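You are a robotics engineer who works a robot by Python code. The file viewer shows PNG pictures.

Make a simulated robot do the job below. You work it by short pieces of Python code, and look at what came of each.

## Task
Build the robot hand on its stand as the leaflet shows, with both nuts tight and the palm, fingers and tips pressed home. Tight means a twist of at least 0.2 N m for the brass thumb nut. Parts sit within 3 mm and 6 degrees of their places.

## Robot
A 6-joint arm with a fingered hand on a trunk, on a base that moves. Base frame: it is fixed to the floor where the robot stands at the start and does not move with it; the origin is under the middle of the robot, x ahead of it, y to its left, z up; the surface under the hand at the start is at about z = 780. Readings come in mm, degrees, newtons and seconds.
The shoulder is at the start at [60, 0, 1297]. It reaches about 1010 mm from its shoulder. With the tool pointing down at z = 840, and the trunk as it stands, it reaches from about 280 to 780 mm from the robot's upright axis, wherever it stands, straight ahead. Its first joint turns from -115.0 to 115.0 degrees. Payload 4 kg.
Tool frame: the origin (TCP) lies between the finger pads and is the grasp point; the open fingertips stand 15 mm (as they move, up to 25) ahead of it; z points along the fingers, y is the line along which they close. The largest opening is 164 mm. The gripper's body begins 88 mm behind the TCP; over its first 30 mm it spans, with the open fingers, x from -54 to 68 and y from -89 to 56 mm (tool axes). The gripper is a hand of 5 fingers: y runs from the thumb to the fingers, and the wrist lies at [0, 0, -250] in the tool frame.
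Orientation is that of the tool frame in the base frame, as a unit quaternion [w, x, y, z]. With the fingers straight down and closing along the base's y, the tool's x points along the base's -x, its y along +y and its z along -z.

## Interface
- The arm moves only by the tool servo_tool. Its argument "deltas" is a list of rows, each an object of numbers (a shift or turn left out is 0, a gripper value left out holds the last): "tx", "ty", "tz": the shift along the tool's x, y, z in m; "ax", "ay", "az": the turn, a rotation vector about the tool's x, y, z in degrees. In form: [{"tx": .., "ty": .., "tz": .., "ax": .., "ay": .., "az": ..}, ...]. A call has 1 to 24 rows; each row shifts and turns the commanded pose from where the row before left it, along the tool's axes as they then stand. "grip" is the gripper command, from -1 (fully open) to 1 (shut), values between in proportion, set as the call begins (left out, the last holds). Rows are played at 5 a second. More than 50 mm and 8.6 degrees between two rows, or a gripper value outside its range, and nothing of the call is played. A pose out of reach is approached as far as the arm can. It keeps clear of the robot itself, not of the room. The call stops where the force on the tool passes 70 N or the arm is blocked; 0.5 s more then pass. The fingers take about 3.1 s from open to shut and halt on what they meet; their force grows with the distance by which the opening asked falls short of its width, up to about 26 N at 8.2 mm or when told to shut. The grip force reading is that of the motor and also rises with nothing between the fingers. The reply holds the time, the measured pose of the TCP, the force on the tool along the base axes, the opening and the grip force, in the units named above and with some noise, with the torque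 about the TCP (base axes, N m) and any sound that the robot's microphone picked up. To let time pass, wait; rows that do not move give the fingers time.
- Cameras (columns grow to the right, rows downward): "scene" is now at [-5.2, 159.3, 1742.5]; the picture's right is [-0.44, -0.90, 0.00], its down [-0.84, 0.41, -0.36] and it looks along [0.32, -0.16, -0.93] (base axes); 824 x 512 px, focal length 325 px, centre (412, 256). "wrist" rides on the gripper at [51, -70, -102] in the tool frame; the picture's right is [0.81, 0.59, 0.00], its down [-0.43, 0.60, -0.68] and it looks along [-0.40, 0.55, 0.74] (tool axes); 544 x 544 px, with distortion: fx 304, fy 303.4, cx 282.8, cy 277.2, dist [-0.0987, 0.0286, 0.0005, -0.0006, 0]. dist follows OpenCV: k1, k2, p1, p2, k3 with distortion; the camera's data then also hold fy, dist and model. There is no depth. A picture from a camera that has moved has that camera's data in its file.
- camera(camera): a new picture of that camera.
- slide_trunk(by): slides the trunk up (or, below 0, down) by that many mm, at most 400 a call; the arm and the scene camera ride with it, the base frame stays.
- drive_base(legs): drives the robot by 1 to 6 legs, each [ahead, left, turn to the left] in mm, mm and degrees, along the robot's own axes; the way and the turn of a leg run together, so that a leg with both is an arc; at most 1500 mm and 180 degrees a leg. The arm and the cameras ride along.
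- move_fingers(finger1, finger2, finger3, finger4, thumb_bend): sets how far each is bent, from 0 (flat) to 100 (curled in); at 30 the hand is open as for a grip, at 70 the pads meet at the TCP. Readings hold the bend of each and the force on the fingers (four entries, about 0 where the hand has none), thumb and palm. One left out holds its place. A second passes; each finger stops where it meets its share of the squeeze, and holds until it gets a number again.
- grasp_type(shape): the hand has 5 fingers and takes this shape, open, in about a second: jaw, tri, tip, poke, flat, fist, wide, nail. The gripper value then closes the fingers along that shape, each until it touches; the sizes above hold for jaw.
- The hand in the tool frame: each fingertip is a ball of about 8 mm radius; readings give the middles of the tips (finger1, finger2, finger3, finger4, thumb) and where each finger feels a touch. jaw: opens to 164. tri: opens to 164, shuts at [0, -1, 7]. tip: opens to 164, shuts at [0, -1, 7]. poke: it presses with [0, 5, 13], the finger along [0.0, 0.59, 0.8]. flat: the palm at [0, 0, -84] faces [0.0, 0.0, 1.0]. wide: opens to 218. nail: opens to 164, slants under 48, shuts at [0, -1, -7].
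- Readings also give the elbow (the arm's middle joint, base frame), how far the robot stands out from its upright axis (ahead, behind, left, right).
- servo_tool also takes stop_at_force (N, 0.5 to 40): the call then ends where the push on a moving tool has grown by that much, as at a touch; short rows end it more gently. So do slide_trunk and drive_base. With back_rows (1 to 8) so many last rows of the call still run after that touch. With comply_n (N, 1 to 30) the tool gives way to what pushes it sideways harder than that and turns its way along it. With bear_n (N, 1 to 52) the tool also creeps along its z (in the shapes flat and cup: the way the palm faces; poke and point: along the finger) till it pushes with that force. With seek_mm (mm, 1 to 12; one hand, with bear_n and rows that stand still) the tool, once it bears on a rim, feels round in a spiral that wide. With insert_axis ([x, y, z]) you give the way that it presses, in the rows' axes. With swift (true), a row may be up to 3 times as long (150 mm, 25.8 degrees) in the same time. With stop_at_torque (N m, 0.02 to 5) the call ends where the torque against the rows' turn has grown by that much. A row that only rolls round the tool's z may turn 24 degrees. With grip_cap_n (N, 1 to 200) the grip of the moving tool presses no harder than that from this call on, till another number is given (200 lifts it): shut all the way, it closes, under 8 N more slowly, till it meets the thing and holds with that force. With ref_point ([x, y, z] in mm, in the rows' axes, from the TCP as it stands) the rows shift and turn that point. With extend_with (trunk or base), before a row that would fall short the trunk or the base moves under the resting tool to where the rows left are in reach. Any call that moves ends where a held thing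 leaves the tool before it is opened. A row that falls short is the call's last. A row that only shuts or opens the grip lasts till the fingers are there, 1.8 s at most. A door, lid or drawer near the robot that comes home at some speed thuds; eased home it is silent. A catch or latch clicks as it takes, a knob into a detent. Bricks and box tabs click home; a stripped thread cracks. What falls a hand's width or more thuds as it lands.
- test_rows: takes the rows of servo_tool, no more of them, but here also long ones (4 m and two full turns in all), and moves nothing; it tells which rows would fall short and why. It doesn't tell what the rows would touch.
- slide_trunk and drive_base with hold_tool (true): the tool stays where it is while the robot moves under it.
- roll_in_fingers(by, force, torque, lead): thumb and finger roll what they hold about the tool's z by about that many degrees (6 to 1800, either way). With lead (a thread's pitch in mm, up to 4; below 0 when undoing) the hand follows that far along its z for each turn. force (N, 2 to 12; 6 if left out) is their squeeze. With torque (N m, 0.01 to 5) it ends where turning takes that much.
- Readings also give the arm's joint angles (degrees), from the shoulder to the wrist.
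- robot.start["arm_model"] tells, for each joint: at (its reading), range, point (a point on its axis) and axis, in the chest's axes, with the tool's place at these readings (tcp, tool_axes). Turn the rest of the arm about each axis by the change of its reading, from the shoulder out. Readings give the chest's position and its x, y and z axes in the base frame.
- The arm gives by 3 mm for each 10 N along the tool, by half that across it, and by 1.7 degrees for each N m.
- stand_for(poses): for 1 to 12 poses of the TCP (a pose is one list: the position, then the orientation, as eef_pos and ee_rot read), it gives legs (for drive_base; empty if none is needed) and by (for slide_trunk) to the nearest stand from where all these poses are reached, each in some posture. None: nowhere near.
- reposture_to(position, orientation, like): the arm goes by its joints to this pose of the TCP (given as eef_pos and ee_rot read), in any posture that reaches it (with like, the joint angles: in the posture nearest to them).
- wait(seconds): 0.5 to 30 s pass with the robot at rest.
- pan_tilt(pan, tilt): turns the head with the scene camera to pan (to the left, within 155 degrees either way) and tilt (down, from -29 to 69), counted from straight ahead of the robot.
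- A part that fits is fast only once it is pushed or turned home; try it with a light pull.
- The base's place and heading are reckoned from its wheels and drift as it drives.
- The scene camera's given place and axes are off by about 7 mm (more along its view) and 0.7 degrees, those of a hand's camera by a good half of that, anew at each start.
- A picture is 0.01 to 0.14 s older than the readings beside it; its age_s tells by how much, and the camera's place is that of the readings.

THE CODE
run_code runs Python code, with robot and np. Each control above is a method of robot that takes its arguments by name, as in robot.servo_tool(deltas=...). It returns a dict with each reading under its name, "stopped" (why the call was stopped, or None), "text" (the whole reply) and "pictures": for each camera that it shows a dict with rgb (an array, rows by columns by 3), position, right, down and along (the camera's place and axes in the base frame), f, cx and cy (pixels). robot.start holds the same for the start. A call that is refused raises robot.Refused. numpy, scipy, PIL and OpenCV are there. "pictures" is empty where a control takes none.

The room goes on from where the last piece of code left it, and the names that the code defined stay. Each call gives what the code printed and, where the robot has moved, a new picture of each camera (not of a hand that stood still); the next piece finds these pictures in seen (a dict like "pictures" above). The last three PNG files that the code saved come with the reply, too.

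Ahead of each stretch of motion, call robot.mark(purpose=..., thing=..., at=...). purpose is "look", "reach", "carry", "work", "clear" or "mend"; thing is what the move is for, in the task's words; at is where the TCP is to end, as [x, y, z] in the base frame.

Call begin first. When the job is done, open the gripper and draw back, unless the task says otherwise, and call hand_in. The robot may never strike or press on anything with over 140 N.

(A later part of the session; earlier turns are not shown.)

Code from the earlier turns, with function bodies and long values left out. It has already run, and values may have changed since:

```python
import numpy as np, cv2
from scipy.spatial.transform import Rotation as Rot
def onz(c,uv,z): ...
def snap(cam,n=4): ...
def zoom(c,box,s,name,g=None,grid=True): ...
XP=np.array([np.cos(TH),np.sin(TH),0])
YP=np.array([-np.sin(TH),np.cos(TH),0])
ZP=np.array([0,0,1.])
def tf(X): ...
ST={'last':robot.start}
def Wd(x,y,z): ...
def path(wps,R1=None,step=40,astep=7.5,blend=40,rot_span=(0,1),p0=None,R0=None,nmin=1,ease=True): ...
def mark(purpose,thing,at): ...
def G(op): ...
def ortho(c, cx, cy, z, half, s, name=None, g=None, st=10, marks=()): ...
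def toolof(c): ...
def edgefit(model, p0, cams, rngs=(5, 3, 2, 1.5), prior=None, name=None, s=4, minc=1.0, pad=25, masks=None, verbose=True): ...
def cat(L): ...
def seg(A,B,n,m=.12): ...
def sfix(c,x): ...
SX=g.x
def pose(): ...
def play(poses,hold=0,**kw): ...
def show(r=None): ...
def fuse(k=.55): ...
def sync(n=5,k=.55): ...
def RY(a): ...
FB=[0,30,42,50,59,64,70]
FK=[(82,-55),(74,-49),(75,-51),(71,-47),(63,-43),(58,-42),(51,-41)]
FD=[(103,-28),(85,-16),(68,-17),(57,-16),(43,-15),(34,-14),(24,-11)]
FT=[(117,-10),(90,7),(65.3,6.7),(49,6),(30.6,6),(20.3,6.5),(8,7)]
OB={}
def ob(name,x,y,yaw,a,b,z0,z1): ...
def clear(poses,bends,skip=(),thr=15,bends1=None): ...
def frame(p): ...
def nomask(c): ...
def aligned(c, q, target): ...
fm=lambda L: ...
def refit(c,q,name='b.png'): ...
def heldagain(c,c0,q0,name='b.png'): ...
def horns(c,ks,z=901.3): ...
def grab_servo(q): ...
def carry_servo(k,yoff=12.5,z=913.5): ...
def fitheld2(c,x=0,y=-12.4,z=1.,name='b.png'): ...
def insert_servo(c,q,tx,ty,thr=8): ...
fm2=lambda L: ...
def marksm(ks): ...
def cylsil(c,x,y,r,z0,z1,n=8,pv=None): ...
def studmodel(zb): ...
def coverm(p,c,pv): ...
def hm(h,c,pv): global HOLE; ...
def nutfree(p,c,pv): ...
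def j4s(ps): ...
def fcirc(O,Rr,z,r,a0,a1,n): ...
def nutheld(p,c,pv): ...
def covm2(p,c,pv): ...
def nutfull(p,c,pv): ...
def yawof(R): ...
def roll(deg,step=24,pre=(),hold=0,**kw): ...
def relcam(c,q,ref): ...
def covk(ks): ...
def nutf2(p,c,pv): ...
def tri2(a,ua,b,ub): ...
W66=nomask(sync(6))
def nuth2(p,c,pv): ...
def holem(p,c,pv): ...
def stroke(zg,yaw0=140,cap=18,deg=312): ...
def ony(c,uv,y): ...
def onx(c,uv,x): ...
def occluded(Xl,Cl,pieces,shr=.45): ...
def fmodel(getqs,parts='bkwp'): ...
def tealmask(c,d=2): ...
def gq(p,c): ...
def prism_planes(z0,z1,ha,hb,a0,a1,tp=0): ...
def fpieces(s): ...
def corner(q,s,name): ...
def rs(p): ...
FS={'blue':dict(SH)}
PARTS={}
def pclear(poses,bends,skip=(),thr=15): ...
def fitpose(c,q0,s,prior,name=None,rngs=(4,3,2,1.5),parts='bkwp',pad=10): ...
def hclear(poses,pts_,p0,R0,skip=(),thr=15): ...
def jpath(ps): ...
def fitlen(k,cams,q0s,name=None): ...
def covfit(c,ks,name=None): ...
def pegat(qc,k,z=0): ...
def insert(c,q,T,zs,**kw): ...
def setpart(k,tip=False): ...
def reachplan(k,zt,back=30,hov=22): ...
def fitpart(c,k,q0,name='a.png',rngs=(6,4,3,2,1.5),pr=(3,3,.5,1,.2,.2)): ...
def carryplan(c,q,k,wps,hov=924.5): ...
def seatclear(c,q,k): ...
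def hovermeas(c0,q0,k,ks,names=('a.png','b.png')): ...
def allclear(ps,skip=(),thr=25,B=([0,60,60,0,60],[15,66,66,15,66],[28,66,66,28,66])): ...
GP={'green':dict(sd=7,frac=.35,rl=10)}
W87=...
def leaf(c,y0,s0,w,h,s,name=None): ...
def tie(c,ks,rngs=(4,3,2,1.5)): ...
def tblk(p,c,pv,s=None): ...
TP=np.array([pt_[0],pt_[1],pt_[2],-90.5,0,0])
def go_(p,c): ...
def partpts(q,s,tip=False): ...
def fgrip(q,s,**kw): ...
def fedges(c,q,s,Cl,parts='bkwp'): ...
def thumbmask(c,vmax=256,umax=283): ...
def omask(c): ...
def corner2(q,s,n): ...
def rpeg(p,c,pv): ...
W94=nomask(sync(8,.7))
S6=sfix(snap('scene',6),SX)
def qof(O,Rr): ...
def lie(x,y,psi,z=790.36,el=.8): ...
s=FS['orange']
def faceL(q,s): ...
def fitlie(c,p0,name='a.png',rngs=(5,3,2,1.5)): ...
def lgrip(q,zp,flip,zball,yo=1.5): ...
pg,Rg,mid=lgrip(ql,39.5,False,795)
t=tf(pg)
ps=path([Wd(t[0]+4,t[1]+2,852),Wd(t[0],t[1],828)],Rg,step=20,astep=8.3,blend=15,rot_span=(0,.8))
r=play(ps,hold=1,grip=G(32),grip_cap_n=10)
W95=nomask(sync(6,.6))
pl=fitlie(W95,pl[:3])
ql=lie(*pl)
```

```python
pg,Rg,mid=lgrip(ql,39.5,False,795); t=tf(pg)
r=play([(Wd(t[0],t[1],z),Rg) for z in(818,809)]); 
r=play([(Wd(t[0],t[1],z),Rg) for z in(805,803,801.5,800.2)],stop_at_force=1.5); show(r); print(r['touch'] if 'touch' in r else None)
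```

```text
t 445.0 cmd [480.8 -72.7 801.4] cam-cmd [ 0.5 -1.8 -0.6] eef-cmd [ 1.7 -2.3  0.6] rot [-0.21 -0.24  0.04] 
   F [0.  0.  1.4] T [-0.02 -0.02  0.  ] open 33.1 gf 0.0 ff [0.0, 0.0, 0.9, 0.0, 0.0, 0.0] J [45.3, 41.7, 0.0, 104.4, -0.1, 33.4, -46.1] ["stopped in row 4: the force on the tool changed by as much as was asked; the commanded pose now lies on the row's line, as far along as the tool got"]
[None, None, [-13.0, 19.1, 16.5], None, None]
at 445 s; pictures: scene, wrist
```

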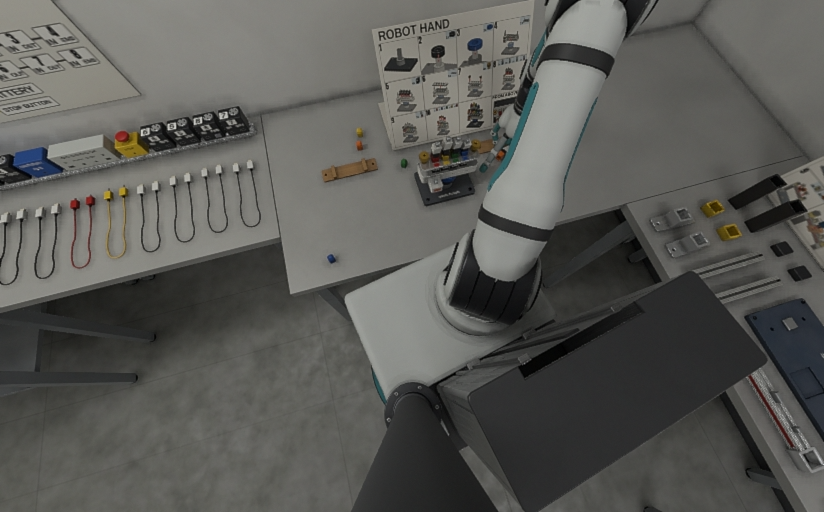

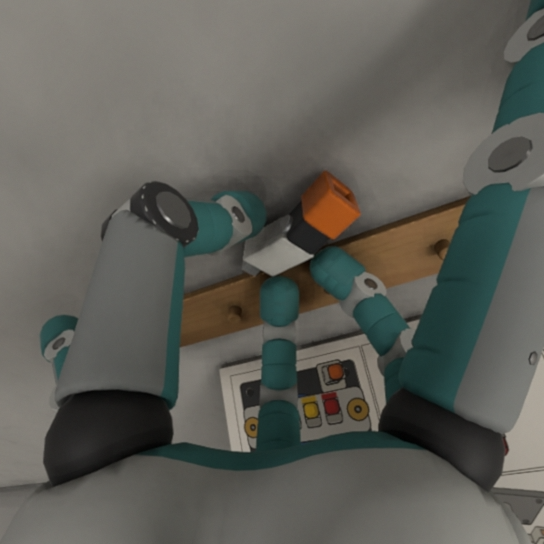

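```python
import inspect
W96=sync(4,0); show()
from PIL import Image
Image.fromarray(W96['rgb']).resize((1088,1088),Image.LANCZOS).save('a.png')
S=snap('scene',4); Image.fromarray(S['rgb']).resize((1648,1024),Image.LANCZOS).save('b.png')
print(ST['last']['text'])
print(FS['orange'],GP['orange'],pl,TP)
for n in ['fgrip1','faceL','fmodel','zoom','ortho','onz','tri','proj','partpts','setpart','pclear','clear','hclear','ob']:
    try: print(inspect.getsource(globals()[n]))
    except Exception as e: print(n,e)
print(OB.keys())
```

```text
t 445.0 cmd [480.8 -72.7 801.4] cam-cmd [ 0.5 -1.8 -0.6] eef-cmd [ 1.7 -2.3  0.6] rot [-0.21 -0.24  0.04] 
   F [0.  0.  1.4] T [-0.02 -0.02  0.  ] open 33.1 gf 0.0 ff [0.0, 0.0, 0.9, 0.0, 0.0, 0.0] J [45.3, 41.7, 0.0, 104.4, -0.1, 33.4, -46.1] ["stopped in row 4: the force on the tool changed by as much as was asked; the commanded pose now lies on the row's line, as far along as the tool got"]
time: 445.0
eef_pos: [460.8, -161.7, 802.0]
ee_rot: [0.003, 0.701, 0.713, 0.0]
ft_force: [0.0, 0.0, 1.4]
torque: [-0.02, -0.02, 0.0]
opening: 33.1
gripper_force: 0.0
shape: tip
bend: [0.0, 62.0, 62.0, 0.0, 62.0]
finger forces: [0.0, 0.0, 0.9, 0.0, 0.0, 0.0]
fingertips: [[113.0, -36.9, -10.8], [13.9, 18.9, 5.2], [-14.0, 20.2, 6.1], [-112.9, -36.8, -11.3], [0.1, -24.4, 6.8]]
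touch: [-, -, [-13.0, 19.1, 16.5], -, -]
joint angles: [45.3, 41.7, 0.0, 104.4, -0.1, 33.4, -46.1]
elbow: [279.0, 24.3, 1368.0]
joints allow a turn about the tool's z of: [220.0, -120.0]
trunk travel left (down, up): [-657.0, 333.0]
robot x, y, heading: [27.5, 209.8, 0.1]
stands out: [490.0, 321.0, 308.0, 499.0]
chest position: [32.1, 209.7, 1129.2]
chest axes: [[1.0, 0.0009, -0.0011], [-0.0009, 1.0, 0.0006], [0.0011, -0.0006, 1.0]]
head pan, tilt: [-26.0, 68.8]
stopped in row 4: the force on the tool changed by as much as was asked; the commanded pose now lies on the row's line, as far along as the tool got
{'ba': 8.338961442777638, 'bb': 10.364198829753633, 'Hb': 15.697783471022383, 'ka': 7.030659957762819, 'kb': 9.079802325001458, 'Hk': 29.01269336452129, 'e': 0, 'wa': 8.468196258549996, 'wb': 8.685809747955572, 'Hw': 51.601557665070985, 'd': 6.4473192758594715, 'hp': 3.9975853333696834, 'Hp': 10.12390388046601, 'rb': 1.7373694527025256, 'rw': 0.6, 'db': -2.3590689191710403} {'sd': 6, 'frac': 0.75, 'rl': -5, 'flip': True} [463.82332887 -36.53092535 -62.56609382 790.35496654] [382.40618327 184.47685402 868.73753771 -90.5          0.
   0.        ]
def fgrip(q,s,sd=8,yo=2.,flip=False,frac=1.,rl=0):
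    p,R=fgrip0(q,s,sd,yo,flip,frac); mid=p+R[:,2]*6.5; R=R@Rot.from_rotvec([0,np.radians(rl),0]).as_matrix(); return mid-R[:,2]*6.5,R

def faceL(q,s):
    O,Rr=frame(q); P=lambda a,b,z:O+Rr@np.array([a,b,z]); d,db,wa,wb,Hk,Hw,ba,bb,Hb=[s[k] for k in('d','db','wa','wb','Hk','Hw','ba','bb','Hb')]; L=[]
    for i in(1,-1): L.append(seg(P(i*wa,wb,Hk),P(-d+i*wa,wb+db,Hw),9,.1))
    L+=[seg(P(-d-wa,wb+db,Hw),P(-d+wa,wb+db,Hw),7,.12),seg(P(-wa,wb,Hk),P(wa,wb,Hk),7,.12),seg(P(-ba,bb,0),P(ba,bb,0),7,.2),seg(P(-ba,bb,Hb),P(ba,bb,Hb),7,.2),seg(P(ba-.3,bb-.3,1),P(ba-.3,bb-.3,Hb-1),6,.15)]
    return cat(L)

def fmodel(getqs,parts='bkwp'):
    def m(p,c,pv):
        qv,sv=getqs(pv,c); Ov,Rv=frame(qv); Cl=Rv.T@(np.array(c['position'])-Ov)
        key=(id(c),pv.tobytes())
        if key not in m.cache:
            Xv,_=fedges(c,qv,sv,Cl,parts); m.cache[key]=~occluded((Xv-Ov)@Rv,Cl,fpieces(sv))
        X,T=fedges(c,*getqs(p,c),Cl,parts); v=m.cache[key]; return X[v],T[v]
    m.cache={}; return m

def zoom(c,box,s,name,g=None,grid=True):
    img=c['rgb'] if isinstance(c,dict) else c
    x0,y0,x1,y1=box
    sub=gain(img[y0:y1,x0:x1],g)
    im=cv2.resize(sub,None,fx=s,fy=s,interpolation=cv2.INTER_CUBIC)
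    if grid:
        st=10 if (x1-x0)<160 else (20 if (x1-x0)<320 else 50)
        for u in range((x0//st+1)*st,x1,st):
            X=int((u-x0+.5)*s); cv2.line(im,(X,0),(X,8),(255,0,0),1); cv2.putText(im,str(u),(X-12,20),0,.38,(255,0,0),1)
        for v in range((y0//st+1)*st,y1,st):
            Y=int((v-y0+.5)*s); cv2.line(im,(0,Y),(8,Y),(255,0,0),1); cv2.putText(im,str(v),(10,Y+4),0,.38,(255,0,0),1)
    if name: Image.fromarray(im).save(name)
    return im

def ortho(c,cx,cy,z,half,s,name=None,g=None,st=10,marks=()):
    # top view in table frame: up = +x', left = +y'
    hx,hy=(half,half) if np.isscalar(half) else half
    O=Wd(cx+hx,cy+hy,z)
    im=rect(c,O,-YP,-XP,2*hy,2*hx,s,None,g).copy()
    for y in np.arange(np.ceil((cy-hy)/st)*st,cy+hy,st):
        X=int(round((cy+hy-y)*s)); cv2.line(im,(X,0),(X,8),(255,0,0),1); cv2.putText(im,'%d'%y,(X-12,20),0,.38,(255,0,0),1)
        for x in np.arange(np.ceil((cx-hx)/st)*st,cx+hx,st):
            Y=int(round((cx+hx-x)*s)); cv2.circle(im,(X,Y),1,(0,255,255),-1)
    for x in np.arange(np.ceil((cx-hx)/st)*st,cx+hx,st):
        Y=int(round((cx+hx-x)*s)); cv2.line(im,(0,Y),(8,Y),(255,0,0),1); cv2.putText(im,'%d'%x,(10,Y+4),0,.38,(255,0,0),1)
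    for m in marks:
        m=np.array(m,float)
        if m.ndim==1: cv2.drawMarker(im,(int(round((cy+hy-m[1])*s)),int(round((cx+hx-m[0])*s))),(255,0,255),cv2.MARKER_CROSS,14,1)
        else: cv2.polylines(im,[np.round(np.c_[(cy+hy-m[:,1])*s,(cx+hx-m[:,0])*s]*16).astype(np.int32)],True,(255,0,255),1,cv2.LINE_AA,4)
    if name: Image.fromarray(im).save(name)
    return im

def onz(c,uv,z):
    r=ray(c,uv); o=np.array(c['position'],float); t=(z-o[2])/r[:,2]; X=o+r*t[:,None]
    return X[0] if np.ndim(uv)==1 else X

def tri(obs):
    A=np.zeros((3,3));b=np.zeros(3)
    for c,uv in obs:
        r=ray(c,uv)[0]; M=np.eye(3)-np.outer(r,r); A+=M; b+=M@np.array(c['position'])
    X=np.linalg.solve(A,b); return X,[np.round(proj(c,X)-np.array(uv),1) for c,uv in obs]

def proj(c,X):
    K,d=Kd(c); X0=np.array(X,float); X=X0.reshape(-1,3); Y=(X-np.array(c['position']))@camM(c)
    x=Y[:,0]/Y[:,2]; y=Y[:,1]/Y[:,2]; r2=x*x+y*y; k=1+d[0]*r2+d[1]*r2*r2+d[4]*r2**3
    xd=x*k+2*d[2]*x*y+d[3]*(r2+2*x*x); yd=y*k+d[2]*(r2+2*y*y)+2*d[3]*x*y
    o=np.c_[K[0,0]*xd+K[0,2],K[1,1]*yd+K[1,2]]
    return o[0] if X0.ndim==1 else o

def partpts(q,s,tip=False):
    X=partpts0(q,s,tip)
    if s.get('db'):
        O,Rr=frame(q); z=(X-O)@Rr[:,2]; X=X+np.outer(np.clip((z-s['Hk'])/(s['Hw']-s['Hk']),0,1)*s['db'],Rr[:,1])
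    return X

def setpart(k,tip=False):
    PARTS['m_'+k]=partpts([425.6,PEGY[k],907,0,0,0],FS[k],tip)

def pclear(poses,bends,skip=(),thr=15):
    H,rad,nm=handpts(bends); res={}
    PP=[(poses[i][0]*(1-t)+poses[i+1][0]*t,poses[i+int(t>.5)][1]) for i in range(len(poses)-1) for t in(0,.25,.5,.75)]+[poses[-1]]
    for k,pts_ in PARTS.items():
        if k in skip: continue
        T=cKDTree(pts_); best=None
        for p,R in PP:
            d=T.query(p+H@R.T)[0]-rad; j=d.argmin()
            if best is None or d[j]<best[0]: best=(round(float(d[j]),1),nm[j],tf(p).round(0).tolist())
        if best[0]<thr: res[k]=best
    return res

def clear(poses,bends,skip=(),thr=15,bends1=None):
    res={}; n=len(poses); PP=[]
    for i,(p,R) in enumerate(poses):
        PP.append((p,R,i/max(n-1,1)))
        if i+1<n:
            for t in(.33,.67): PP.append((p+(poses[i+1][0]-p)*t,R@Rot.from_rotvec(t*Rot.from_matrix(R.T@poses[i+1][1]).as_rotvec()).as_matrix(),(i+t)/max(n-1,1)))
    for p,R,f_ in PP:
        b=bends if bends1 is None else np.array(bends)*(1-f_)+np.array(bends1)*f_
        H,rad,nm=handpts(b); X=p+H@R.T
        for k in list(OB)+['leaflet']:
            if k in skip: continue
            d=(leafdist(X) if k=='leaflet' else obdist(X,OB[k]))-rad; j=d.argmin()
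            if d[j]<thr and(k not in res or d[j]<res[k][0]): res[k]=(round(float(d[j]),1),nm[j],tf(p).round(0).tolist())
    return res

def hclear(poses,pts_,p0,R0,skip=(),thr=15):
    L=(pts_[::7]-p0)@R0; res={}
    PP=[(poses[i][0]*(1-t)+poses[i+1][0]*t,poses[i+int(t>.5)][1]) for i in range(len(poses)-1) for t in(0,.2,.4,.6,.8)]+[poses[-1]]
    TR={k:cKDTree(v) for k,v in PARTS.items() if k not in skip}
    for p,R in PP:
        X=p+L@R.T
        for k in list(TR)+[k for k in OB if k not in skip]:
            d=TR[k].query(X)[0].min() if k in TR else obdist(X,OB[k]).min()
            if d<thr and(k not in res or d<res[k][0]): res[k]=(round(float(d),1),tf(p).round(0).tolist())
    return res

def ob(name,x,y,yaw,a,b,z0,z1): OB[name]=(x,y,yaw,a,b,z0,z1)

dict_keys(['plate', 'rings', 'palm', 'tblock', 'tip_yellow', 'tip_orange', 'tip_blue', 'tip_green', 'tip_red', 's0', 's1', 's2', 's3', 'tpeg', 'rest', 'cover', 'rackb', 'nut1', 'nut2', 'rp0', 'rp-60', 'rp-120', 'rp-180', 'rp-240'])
at 445 s; pictures: a.png, b.png
```

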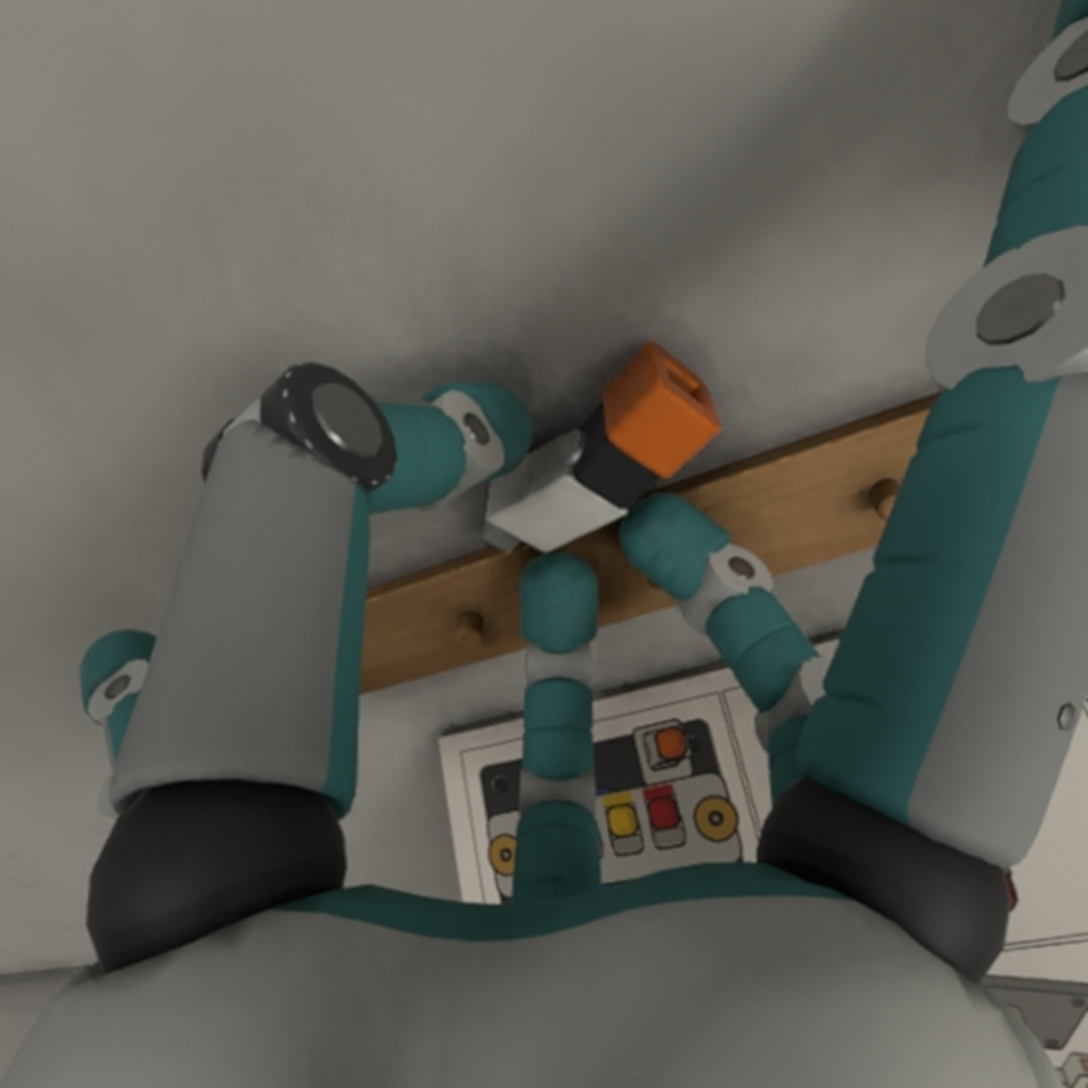

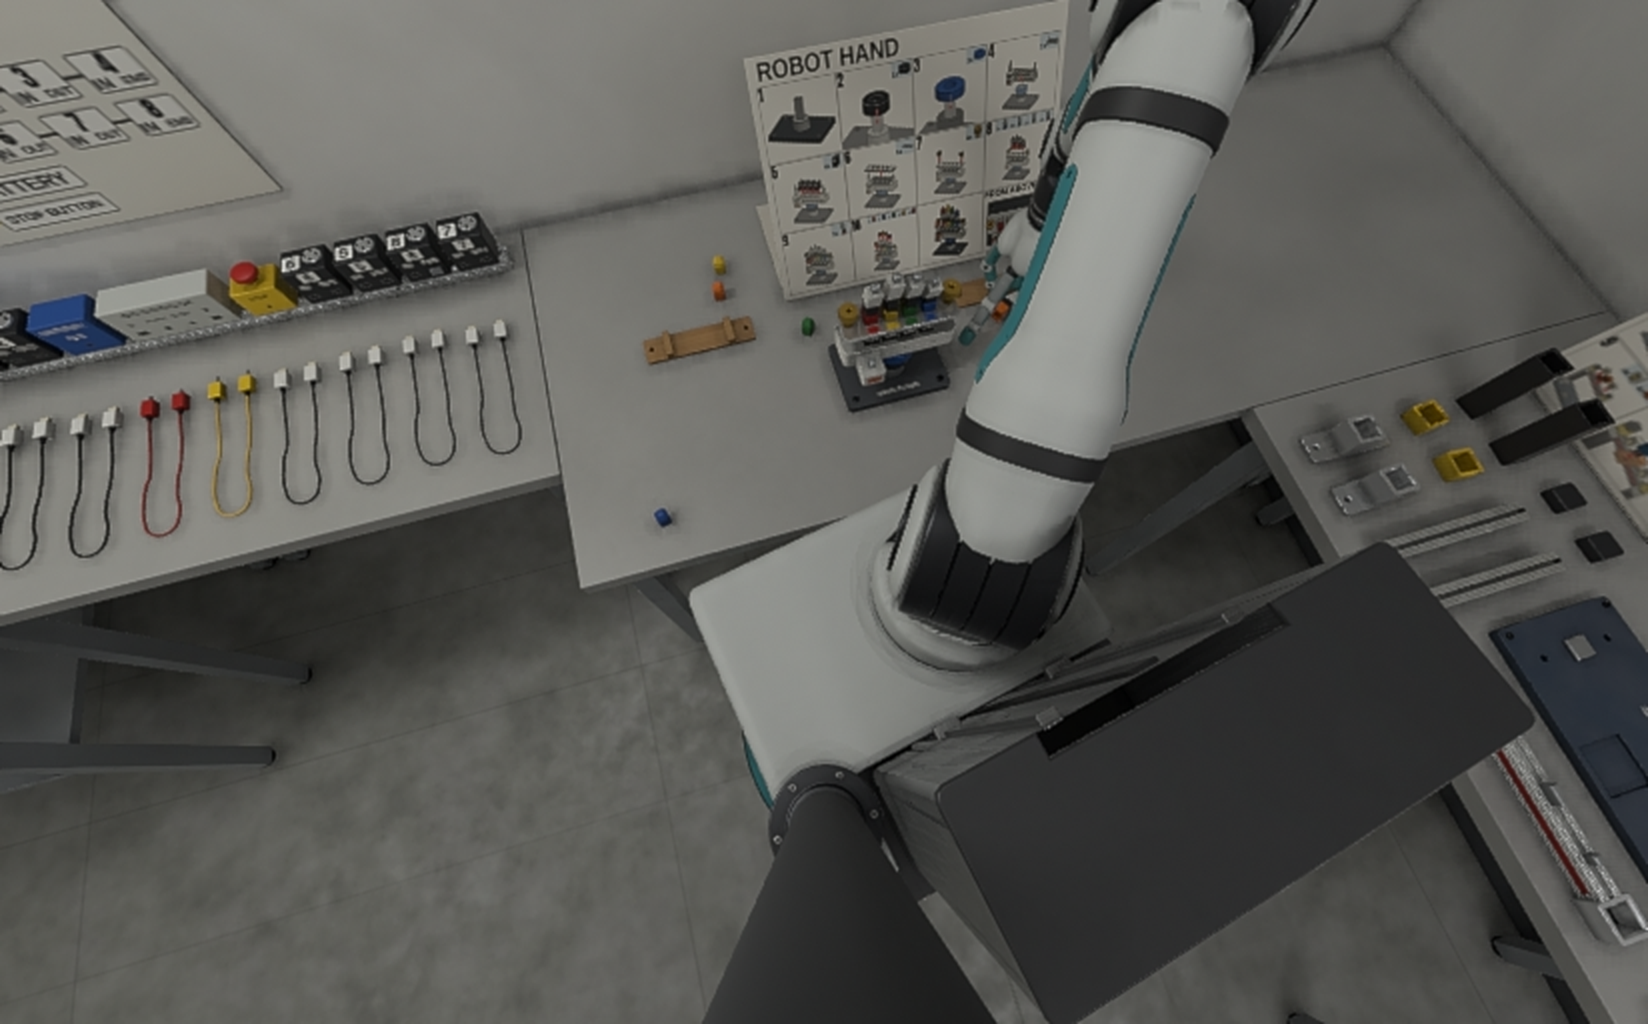

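```python
fuse(.7); W96=sync(6,.5); show()
s=FS['orange']
pl2=fitlie(W96,pl[:3]); print(pl,pl2)
ql=lie(*pl2)
p,R=pose(); O,Rr=frame(ql)
for nm,t in zip(['f2','f3','th'],[ST['last']['fingertips'][i] for i in(1,2,4)]):
    print(nm,(Rr.T@(p+R@np.array(t)-O)).round(1))
print('TCP in part',(Rr.T@(p-O)).round(1),'yaw',yawof(R))
pg,Rg,mid=lgrip(ql,40,False,795); print(tf(pg),yawof(Rg))
print(OB['rackb'],OB['rp-240'],OB['rp-180'])
```

```text
t 445.0 cmd [481.8 -74.4 801.4] cam-cmd [-0.4 -0.  -0.6] eef-cmd [ 0.8 -0.6  0.6] rot [-0.03 -0.04  0.01] 
   F [0.  0.  1.4] T [-0.02 -0.02  0.  ] open 33.1 gf 0.0 ff [0.0, 0.0, 0.9, 0.0, 0.0, 0.0] J [45.3, 41.7, 0.0, 104.4, -0.1, 33.4, -46.1] ["stopped in row 4: the force on the tool changed by as much as was asked; the commanded pose now lies on the row's line, as far along as the tool got"]
fit [463.36 -37.15 -61.93 790.53] rms 0.32 med 0.12 n 42
[463.82332887 -36.53092535 -62.56609382 790.35496654] [463.35882662 -37.1540695  -61.93134182 790.53494666]
f2 [20.8  5.2 33.7]
f3 [14.1  4.  60.8]
th [-24.6   3.5  34.6]
TCP in part [-1.3 10.3 41.7] yaw 11.469044387195716
[480.88499724 -73.62026119 801.5       ] 12.14031306072122
(514.6, -120, 0, 37.8, 317, 780, 785.6) (516, -240, 0, 6.7, 6.7, 785, 793.6) (516, -180, 0, 6.7, 6.7, 785, 793.6)
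at 445 s; pictures: a.png
```

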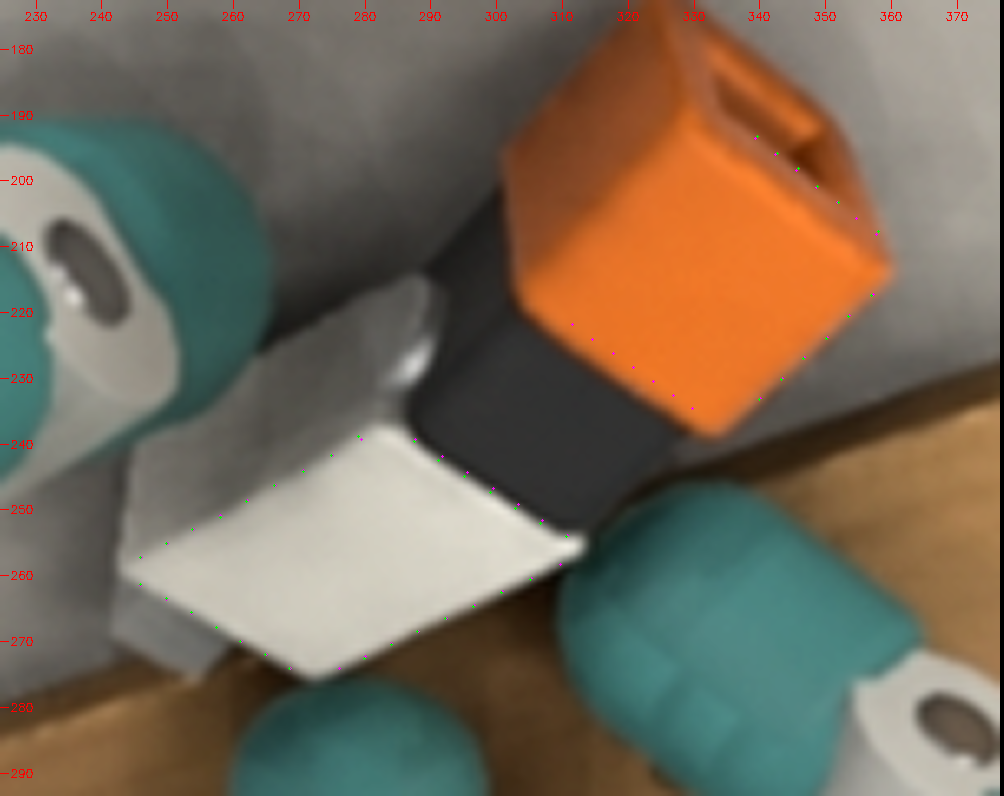

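```python
PARTS.pop('orange',None)
p0,R0=pose()
for yy in(-210,-262):
    qt=lie(493,yy,180)
    pt,Rt=aligned(None,ql,qt)
    t=tf(pt); print('yy',yy,t.round(1),yawof(Rt))
    ps=path([Wd(478,-76,812),Wd(440,-130,815),Wd(t[0]-8,t[1],812),pt],Rt,rot_span=(.1,.9))
    print(len(ps),allclear(ps,skip=('rackb',),thr=30),jpath(ps)[-1])
    pg,Rg,mid=lgrip(qt,40,True,789.5); print(' flip',tf(pg).round(1),yawof(Rg))
    sw=[(pt+ZP*20,RY(a)) for a in np.linspace(yawof(Rt),yawof(Rg),16)]
    print(' sweep',allclear(sw,thr=30,B=([0,60,60,0,60],)),jpath(sw)[-1])
    arc=[(Wd(495.7-40*np.cos(np.radians(a)),yy,792+40*np.sin(np.radians(a))),RY(74+a/90*16)) for a in range(5,91,5)]
    print(' arc',allclear(arc,skip=('rackb',),thr=30))
```

```text
yy -210 [ 451.4 -208.7  801.2] -106.59961379005118
22 {'rp-60': (4.5, 'f2.2'), 'rp-120': (4.7, 'f1.2'), 'rp-180': (9.8, 'f1.2'), 'leaflet': (27.3, 'f1.2'), 'rp-240': (28.3, 'f1.2')} [58, 50, 89, 0, 41, 60]
 flip [ 453.4 -205.4  796. ] 74.0716548834743
 sweep {'rackb': (24.5, 'f3.2'), 'leaflet': (27.8, 'f1.2'), 'rp-120': (28.7, 'f1.2')} [58, 47, 90, 0, 43, -121]
 arc {'rp-240': (10.2, 'f4.2'), 'rp-180': (18.8, 'f3.1')}
yy -262 [ 451.4 -260.7  801.2] -106.59961379005118
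22 {'rp-60': (5.0, 'f2.2'), 'rp-120': (5.6, 'f1.2'), 'rp-180': (5.8, 'f1.2'), 'rp-240': (10.6, 'f1.2')} [61, 55, 79, 0, 46, 57]
 flip [ 453.4 -257.4  796. ] 74.0716548834743
 sweep {'rackb': (24.5, 'f3.2'), 'rp-180': (29.8, 'f1.2')} [61, 52, 80, 0, 48, -124]
 arc {'rp-240': (18.8, 'f3.2')}
at 445 s; pictures: none, as the robot has not moved
```

```python
p,R=pose()
mark('mend','orange thumb',p)
r=play([(Wd(481.2,-74.0,801.6),R)],hold=4,grip=1,grip_cap_n=8); show(r)
print(r['fingertips'],r['touch'],r['bend'])
W97=sync(4,.3)
zoom(W97,(200,140,400,340),5,'a.png')
```

```text
t 447.1 cmd [481.2 -74.  801.6] cam-cmd [ 0.2  2.2 -1.5] eef-cmd [-0.   0.4 -1. ] rot [ 0.07 -0.07  0.01] 
   F [-0.5  0.  -0.7] T [-0.02 -0.    0.  ] open 17.7 gf 8.2 ff [0.1, 3.5, 3.6, 0.1, 7.2, 0.1] J [45.2, 41.6, 0.0, 104.6, -0.1, 33.3, -46.0] ['mean force: [-0.24, -0.1, 0.22]']
[[95.6, -30.5, 2.4], [8.3, 13.5, 5.9], [-9.8, 13.2, 6.0], [-98.7, -31.7, 0.6], [-1.1, -16.1, 6.8]] [None, [8.9, 6.3, 5.9], [-9.4, 5.7, 6.8], None, [0.9, -11.1, 5.8]] [21.0, 67.0, 67.0, 19.0, 65.0]
at 447 s; pictures: scene, wrist, a.png
```

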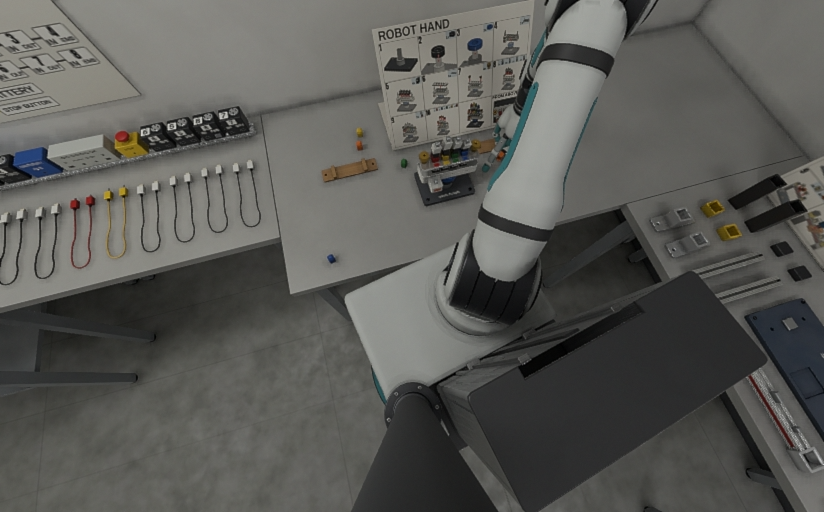

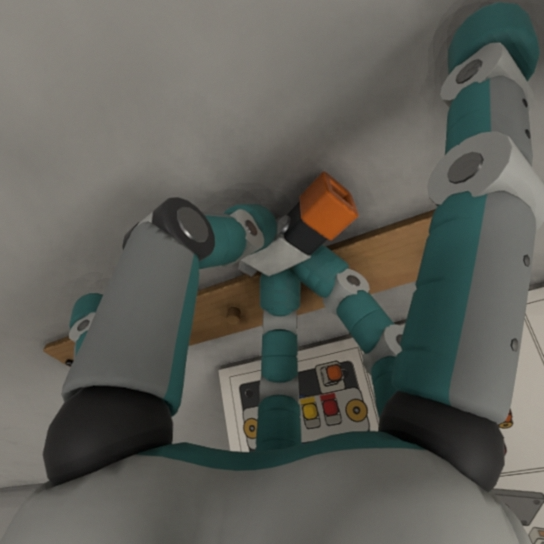

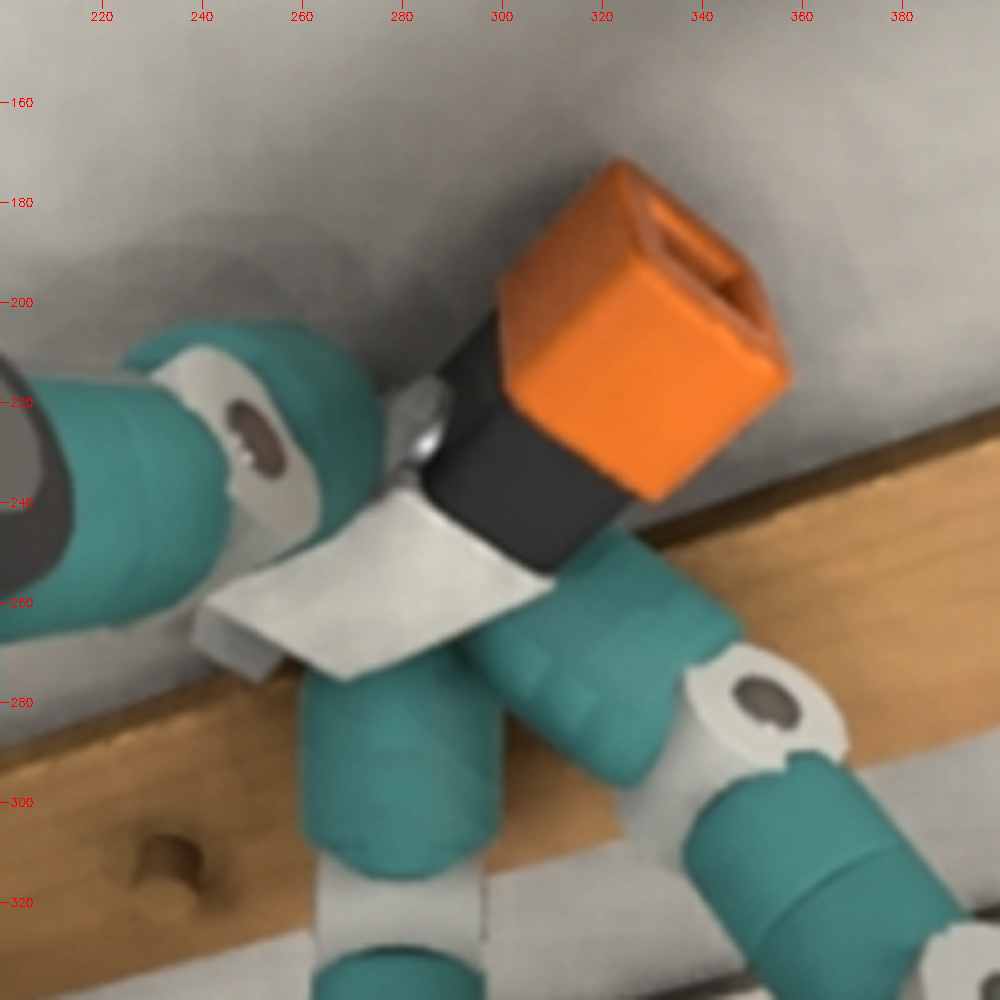

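```python
pl3=fitlie(W97,pl2[:3],name='b.png'); ql=lie(*pl3)
YY=-212
qt=lie(492.0,YY,180,z=pl3[3]+3.5)
pt,Rt=aligned(None,ql,qt); t=tf(pt); print(t.round(1),yawof(Rt))
ps=path([Wd(478,-76,816),Wd(446,-135,818),Wd(t[0]-3,t[1]+4,816),pt],Rt,rot_span=(.08,.88),blend=25)
print(len(ps),allclear(ps,skip=('rackb',),thr=20,B=([20,66,66,20,66],[28,66,66,28,66])))
print('held',hclear(ps,partpts(ql,s),*pose(),thr=10))
mark('mend','orange thumb',pt)
c0=W97; q0=ql
r=play(ps); show(r)
W98=sync(6,.6)
zoom(W98,(200,110,430,340),4.5,'a.png')
```

```text
fit [463.03 -37.38 -62.11 790.37] rms 0.46 med 0.34 n 24
[ 451.5 -211.1  804.7] -106.42458717101762
22 {'rp-120': (9.3, 'f1.2'), 'rp-60': (10.8, 'f2.2'), 'rp-180': (16.3, 'f1.2')}
held {'rackb': (3.8, [451.0, -211.0, 805.0])}
t 452.0 cmd [ 451.5 -211.1  804.7] cam-cmd [-0.9 -0.2  0.6] eef-cmd [-0.1 -1.9  0.7] rot [-0.04 -0.31 -0.58] 
   F [-0.1  0.4 -0.3] T [-0.01  0.01  0.  ] open 18.0 gf 8.0 ff [0.0, 4.2, 4.2, 0.1, 8.4, 0.1] J [57.8, 49.0, 0.0, 88.9, -0.6, 42.4, 59.1] []
at 452 s; pictures: scene, wrist, b.png, a.png
```

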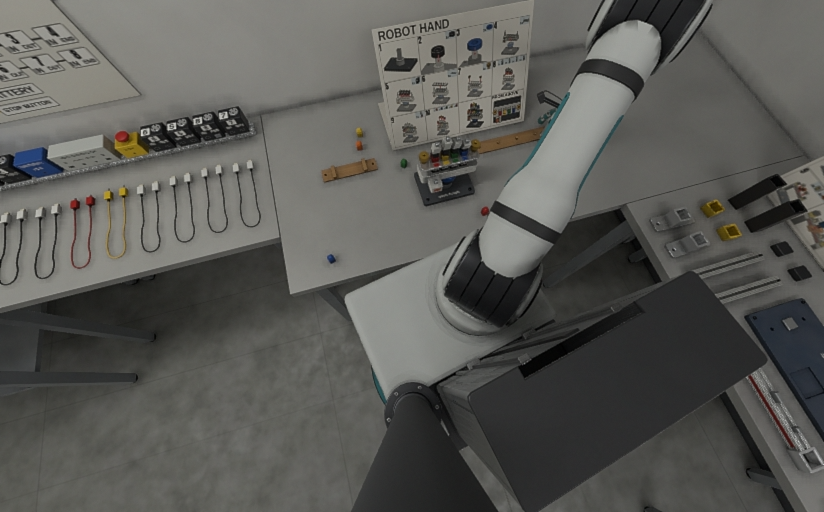

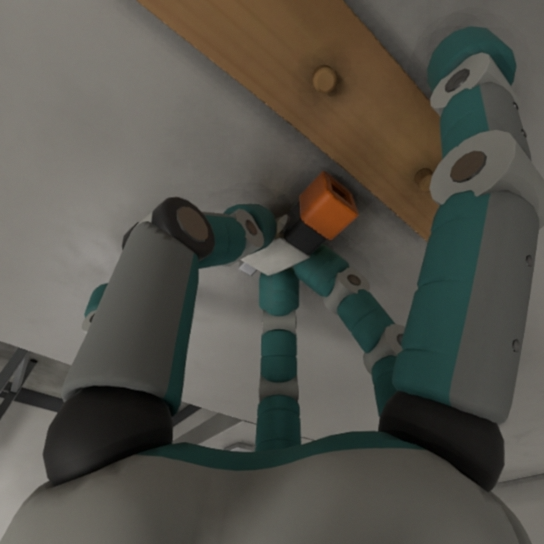

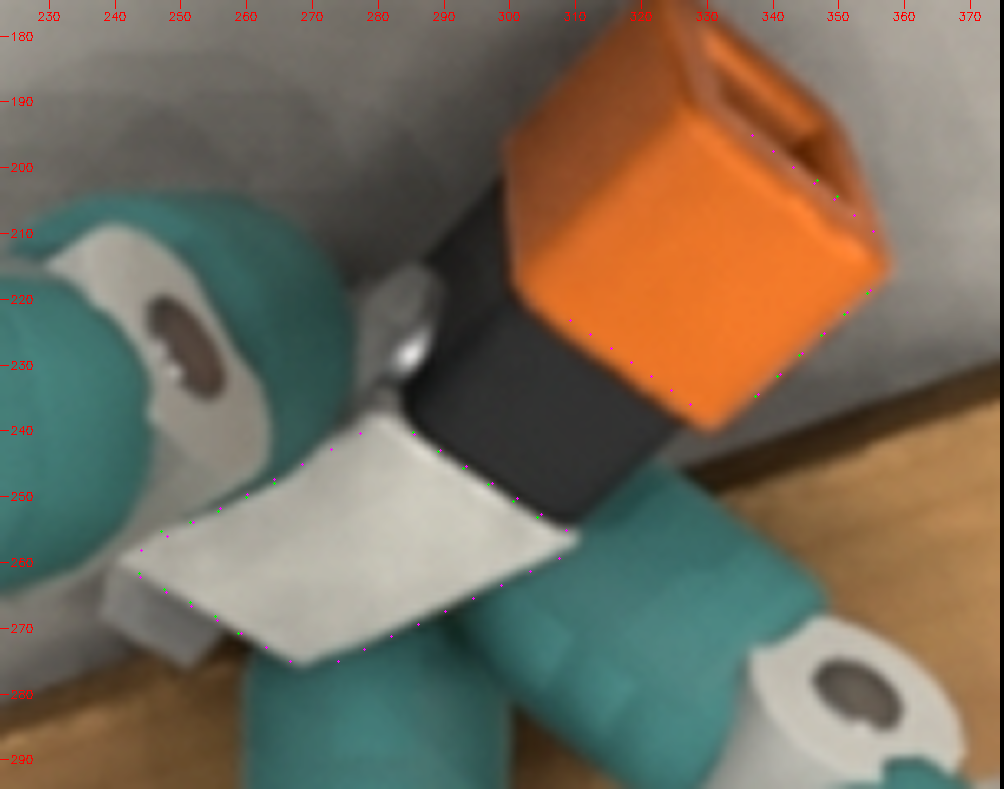

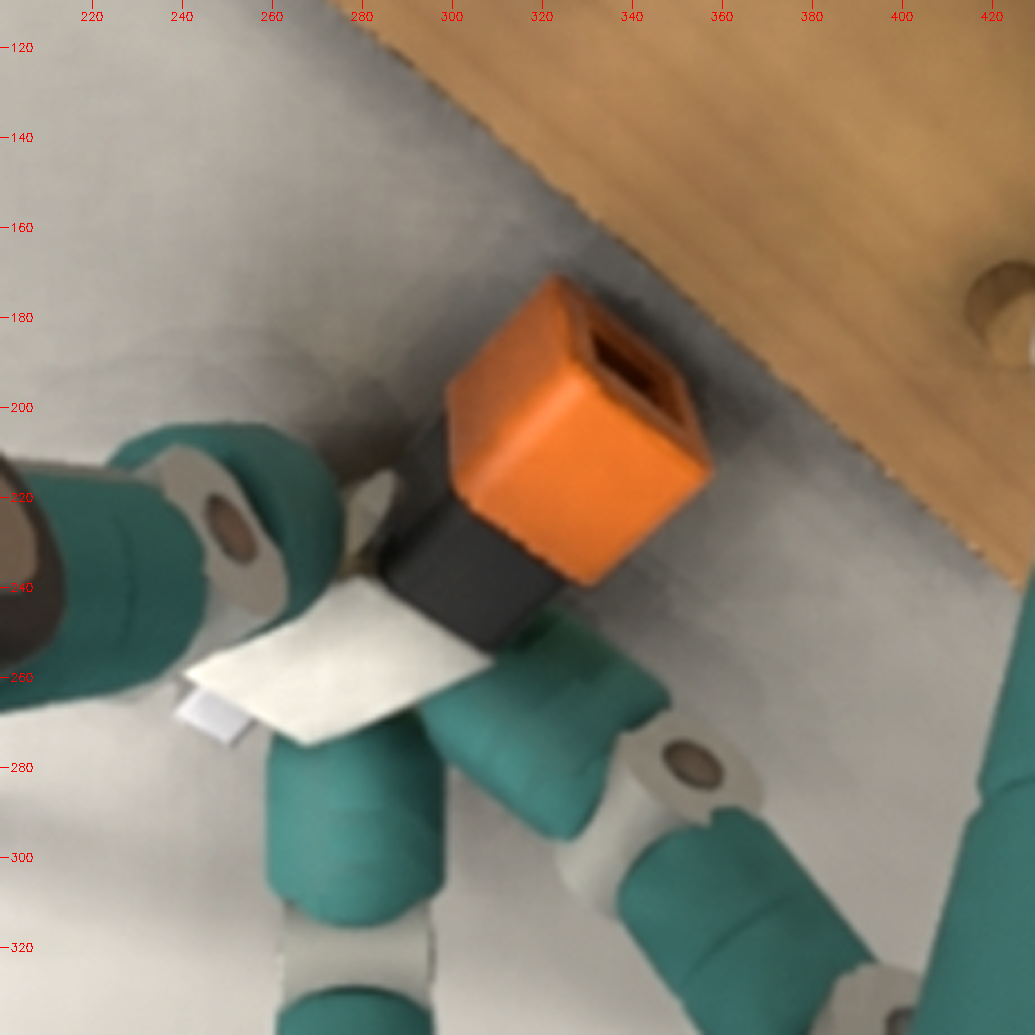

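```python
for uv in[(280,113),(300,131),(340,165),(380,200),(420,235),(150,12),(200,50)]: print(uv,tf(onz(W98,uv,785.6)).round(1))
print('peg tops',tf(onz(W98,(325,82),793.6)).round(1))
p,R=pose(); D=R@toolof(c0)[1].T
O,Rr=frame(q0); O2=p+D@(O-toolof(c0)[0]); R2=D@Rr; print(tf(O2).round(1),tf(R2[:,2]).round(3),tf(R2[:,1]).round(3))
ortho(W98,490,-212,785.6,50,9,'a.png');
```

```text
(280, 113) [ 497.4 -176.   785.6]
(300, 131) [ 497.  -186.   785.6]
(340, 165) [ 496.9 -207.7  785.6]
(380, 200) [ 496.8 -233.3  785.6]
(420, 235) [ 497.  -264.   785.6]
(150, 12) [ 496.4 -124.9  785.6]
(200, 50) [ 496.9 -142.5  785.6]
peg tops [ 515.9 -180.3  793.6]
[ 491.7 -212.4  794.1] [-1.    -0.006  0.017] [ 0.017 -0.     1.   ]
at 452 s; pictures: a.png
```

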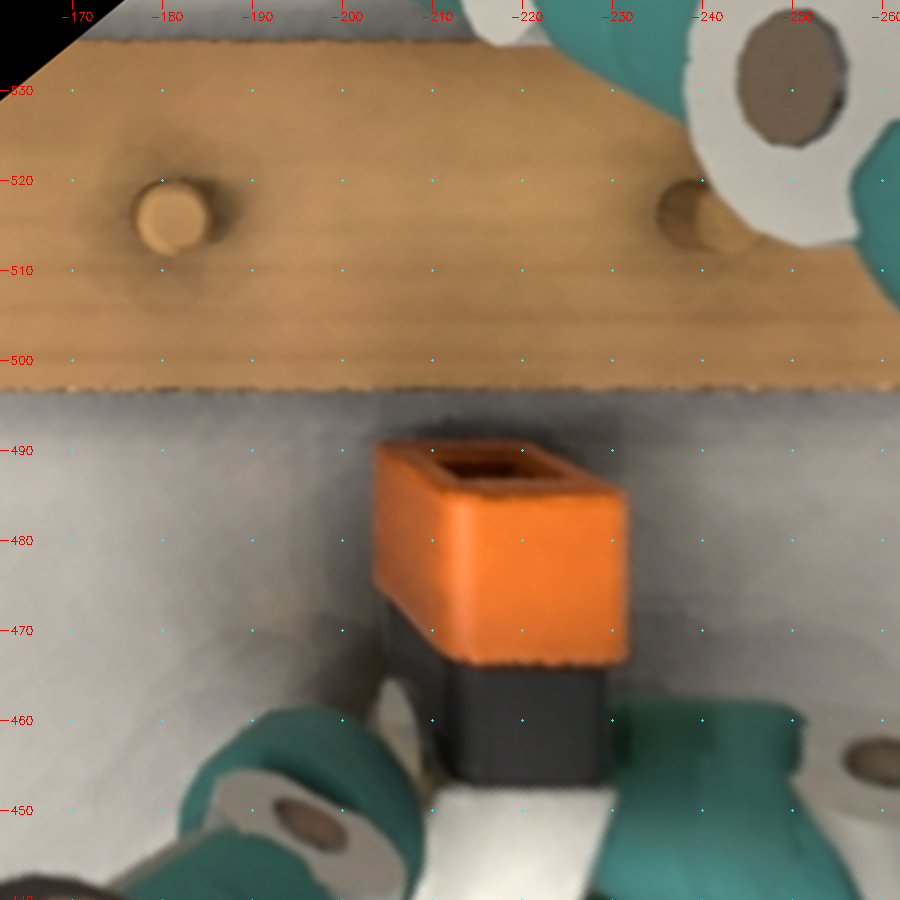

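```python
p,R=pose()
pd=p+XP*2.5-ZP*5.2
mark('mend','orange thumb',pd)
r=play([(p+XP*2-ZP*2,R),(p+XP*2.5-ZP*3.6,R),(pd,R)],stop_at_force=1.5); show(r)
p,R=pose(); D=R@toolof(c0)[1].T; O2=p+D@(O-toolof(c0)[0]); R2=D@Rr
up=tf(R2[:,2]); pl=np.r_[tf(O2)[:2],np.degrees(np.arctan2(up[1],up[0]))%360,790.36]; print(pl,tf(O2)[2])
ql=lie(*pl)
pg,Rg,mid=lgrip(ql,40.5,True,790); print(tf(pg),yawof(Rg))
```

```text
t 453.4 cmd [ 453.7 -211.8  800.1] cam-cmd [ 0.1  0.3 -0.4] eef-cmd [0.6 0.8 0.4] rot [ 0.03 -0.1  -0.14] 
   F [-0.5 -0.2  1.2] T [-0.01 -0.   -0.03] open 18.1 gf 8.2 ff [0.1, 4.0, 4.6, 0.0, 8.8, 0.1] J [57.7, 49.9, 0.0, 88.2, -0.6, 42.2, 59.2] ["stopped in row 3: the force on the tool changed by as much as was asked; the commanded pose now lies on the row's line, as far along as the tool got"]
[ 494.17927288 -212.3797068   180.3460768   790.36      ] 789.120352409236
[ 454.0503383  -207.90089119  796.5       ] 74.4177316833662
at 453 s; pictures: scene, wrist
```

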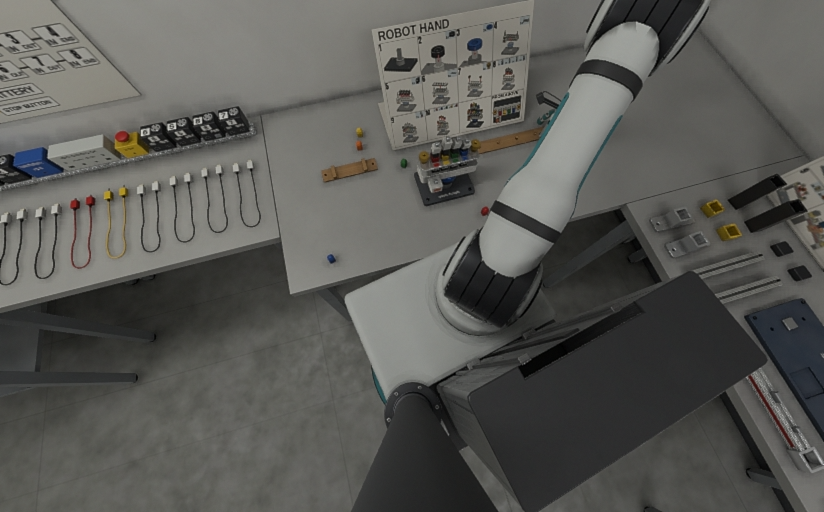

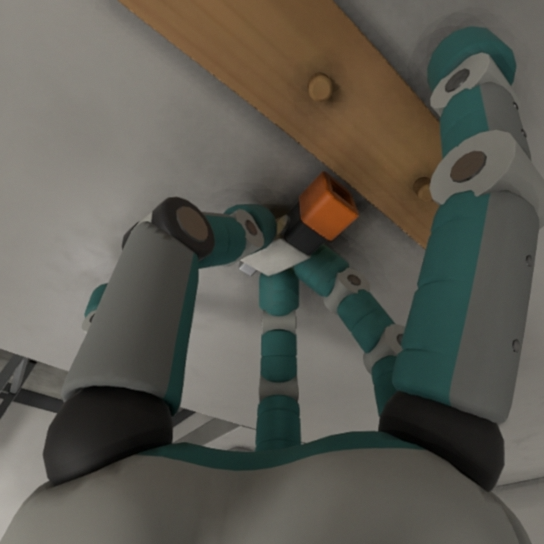

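```python
p,R=pose()
mark('mend','orange thumb',pg)
r=play([(p,R)],grip=G(33)); print(r['opening'],r['finger forces'])
dy=(yawof(Rg)-yawof(R))%360; print(dy)
pre=[(p+ZP*5,R),(p+ZP*16,R),(Wd(*tf(pg)[:2],824),RY(yawof(R)+6))]
r=roll(-(dy-12),pre=pre)
W99=sync(6,.6)
pl4=fitlie(W99,pl[:3]); print(pl4)
```

```text
33.3 [0.1, 0.0, 0.1, 0.1, 0.0, 0.1]
180.49615615133257
t 457.5 cmd [ 454.1 -207.9  824. ] cam-cmd [0.4 1.4 0.2] eef-cmd [ 1.4 -0.1  0.5] rot [-0.25  0.28  0.14] 
   F [0.6 0.8 0.2] T [ 0.01  0.   -0.02] open 33.3 gf 0.1 ff [0.0, 0.0, 0.1, 0.1, 0.1, 0.1] J [57.5, 46.8, 0.0, 89.7, 0.2, 43.7, -115.4] []
fit [ 492.99 -212.52  180.58  790.33] rms 0.36 med 0.11 n 45
[ 492.9875518  -212.51895242  180.5775059   790.33419475]
at 458 s; pictures: scene, wrist, a.png
```

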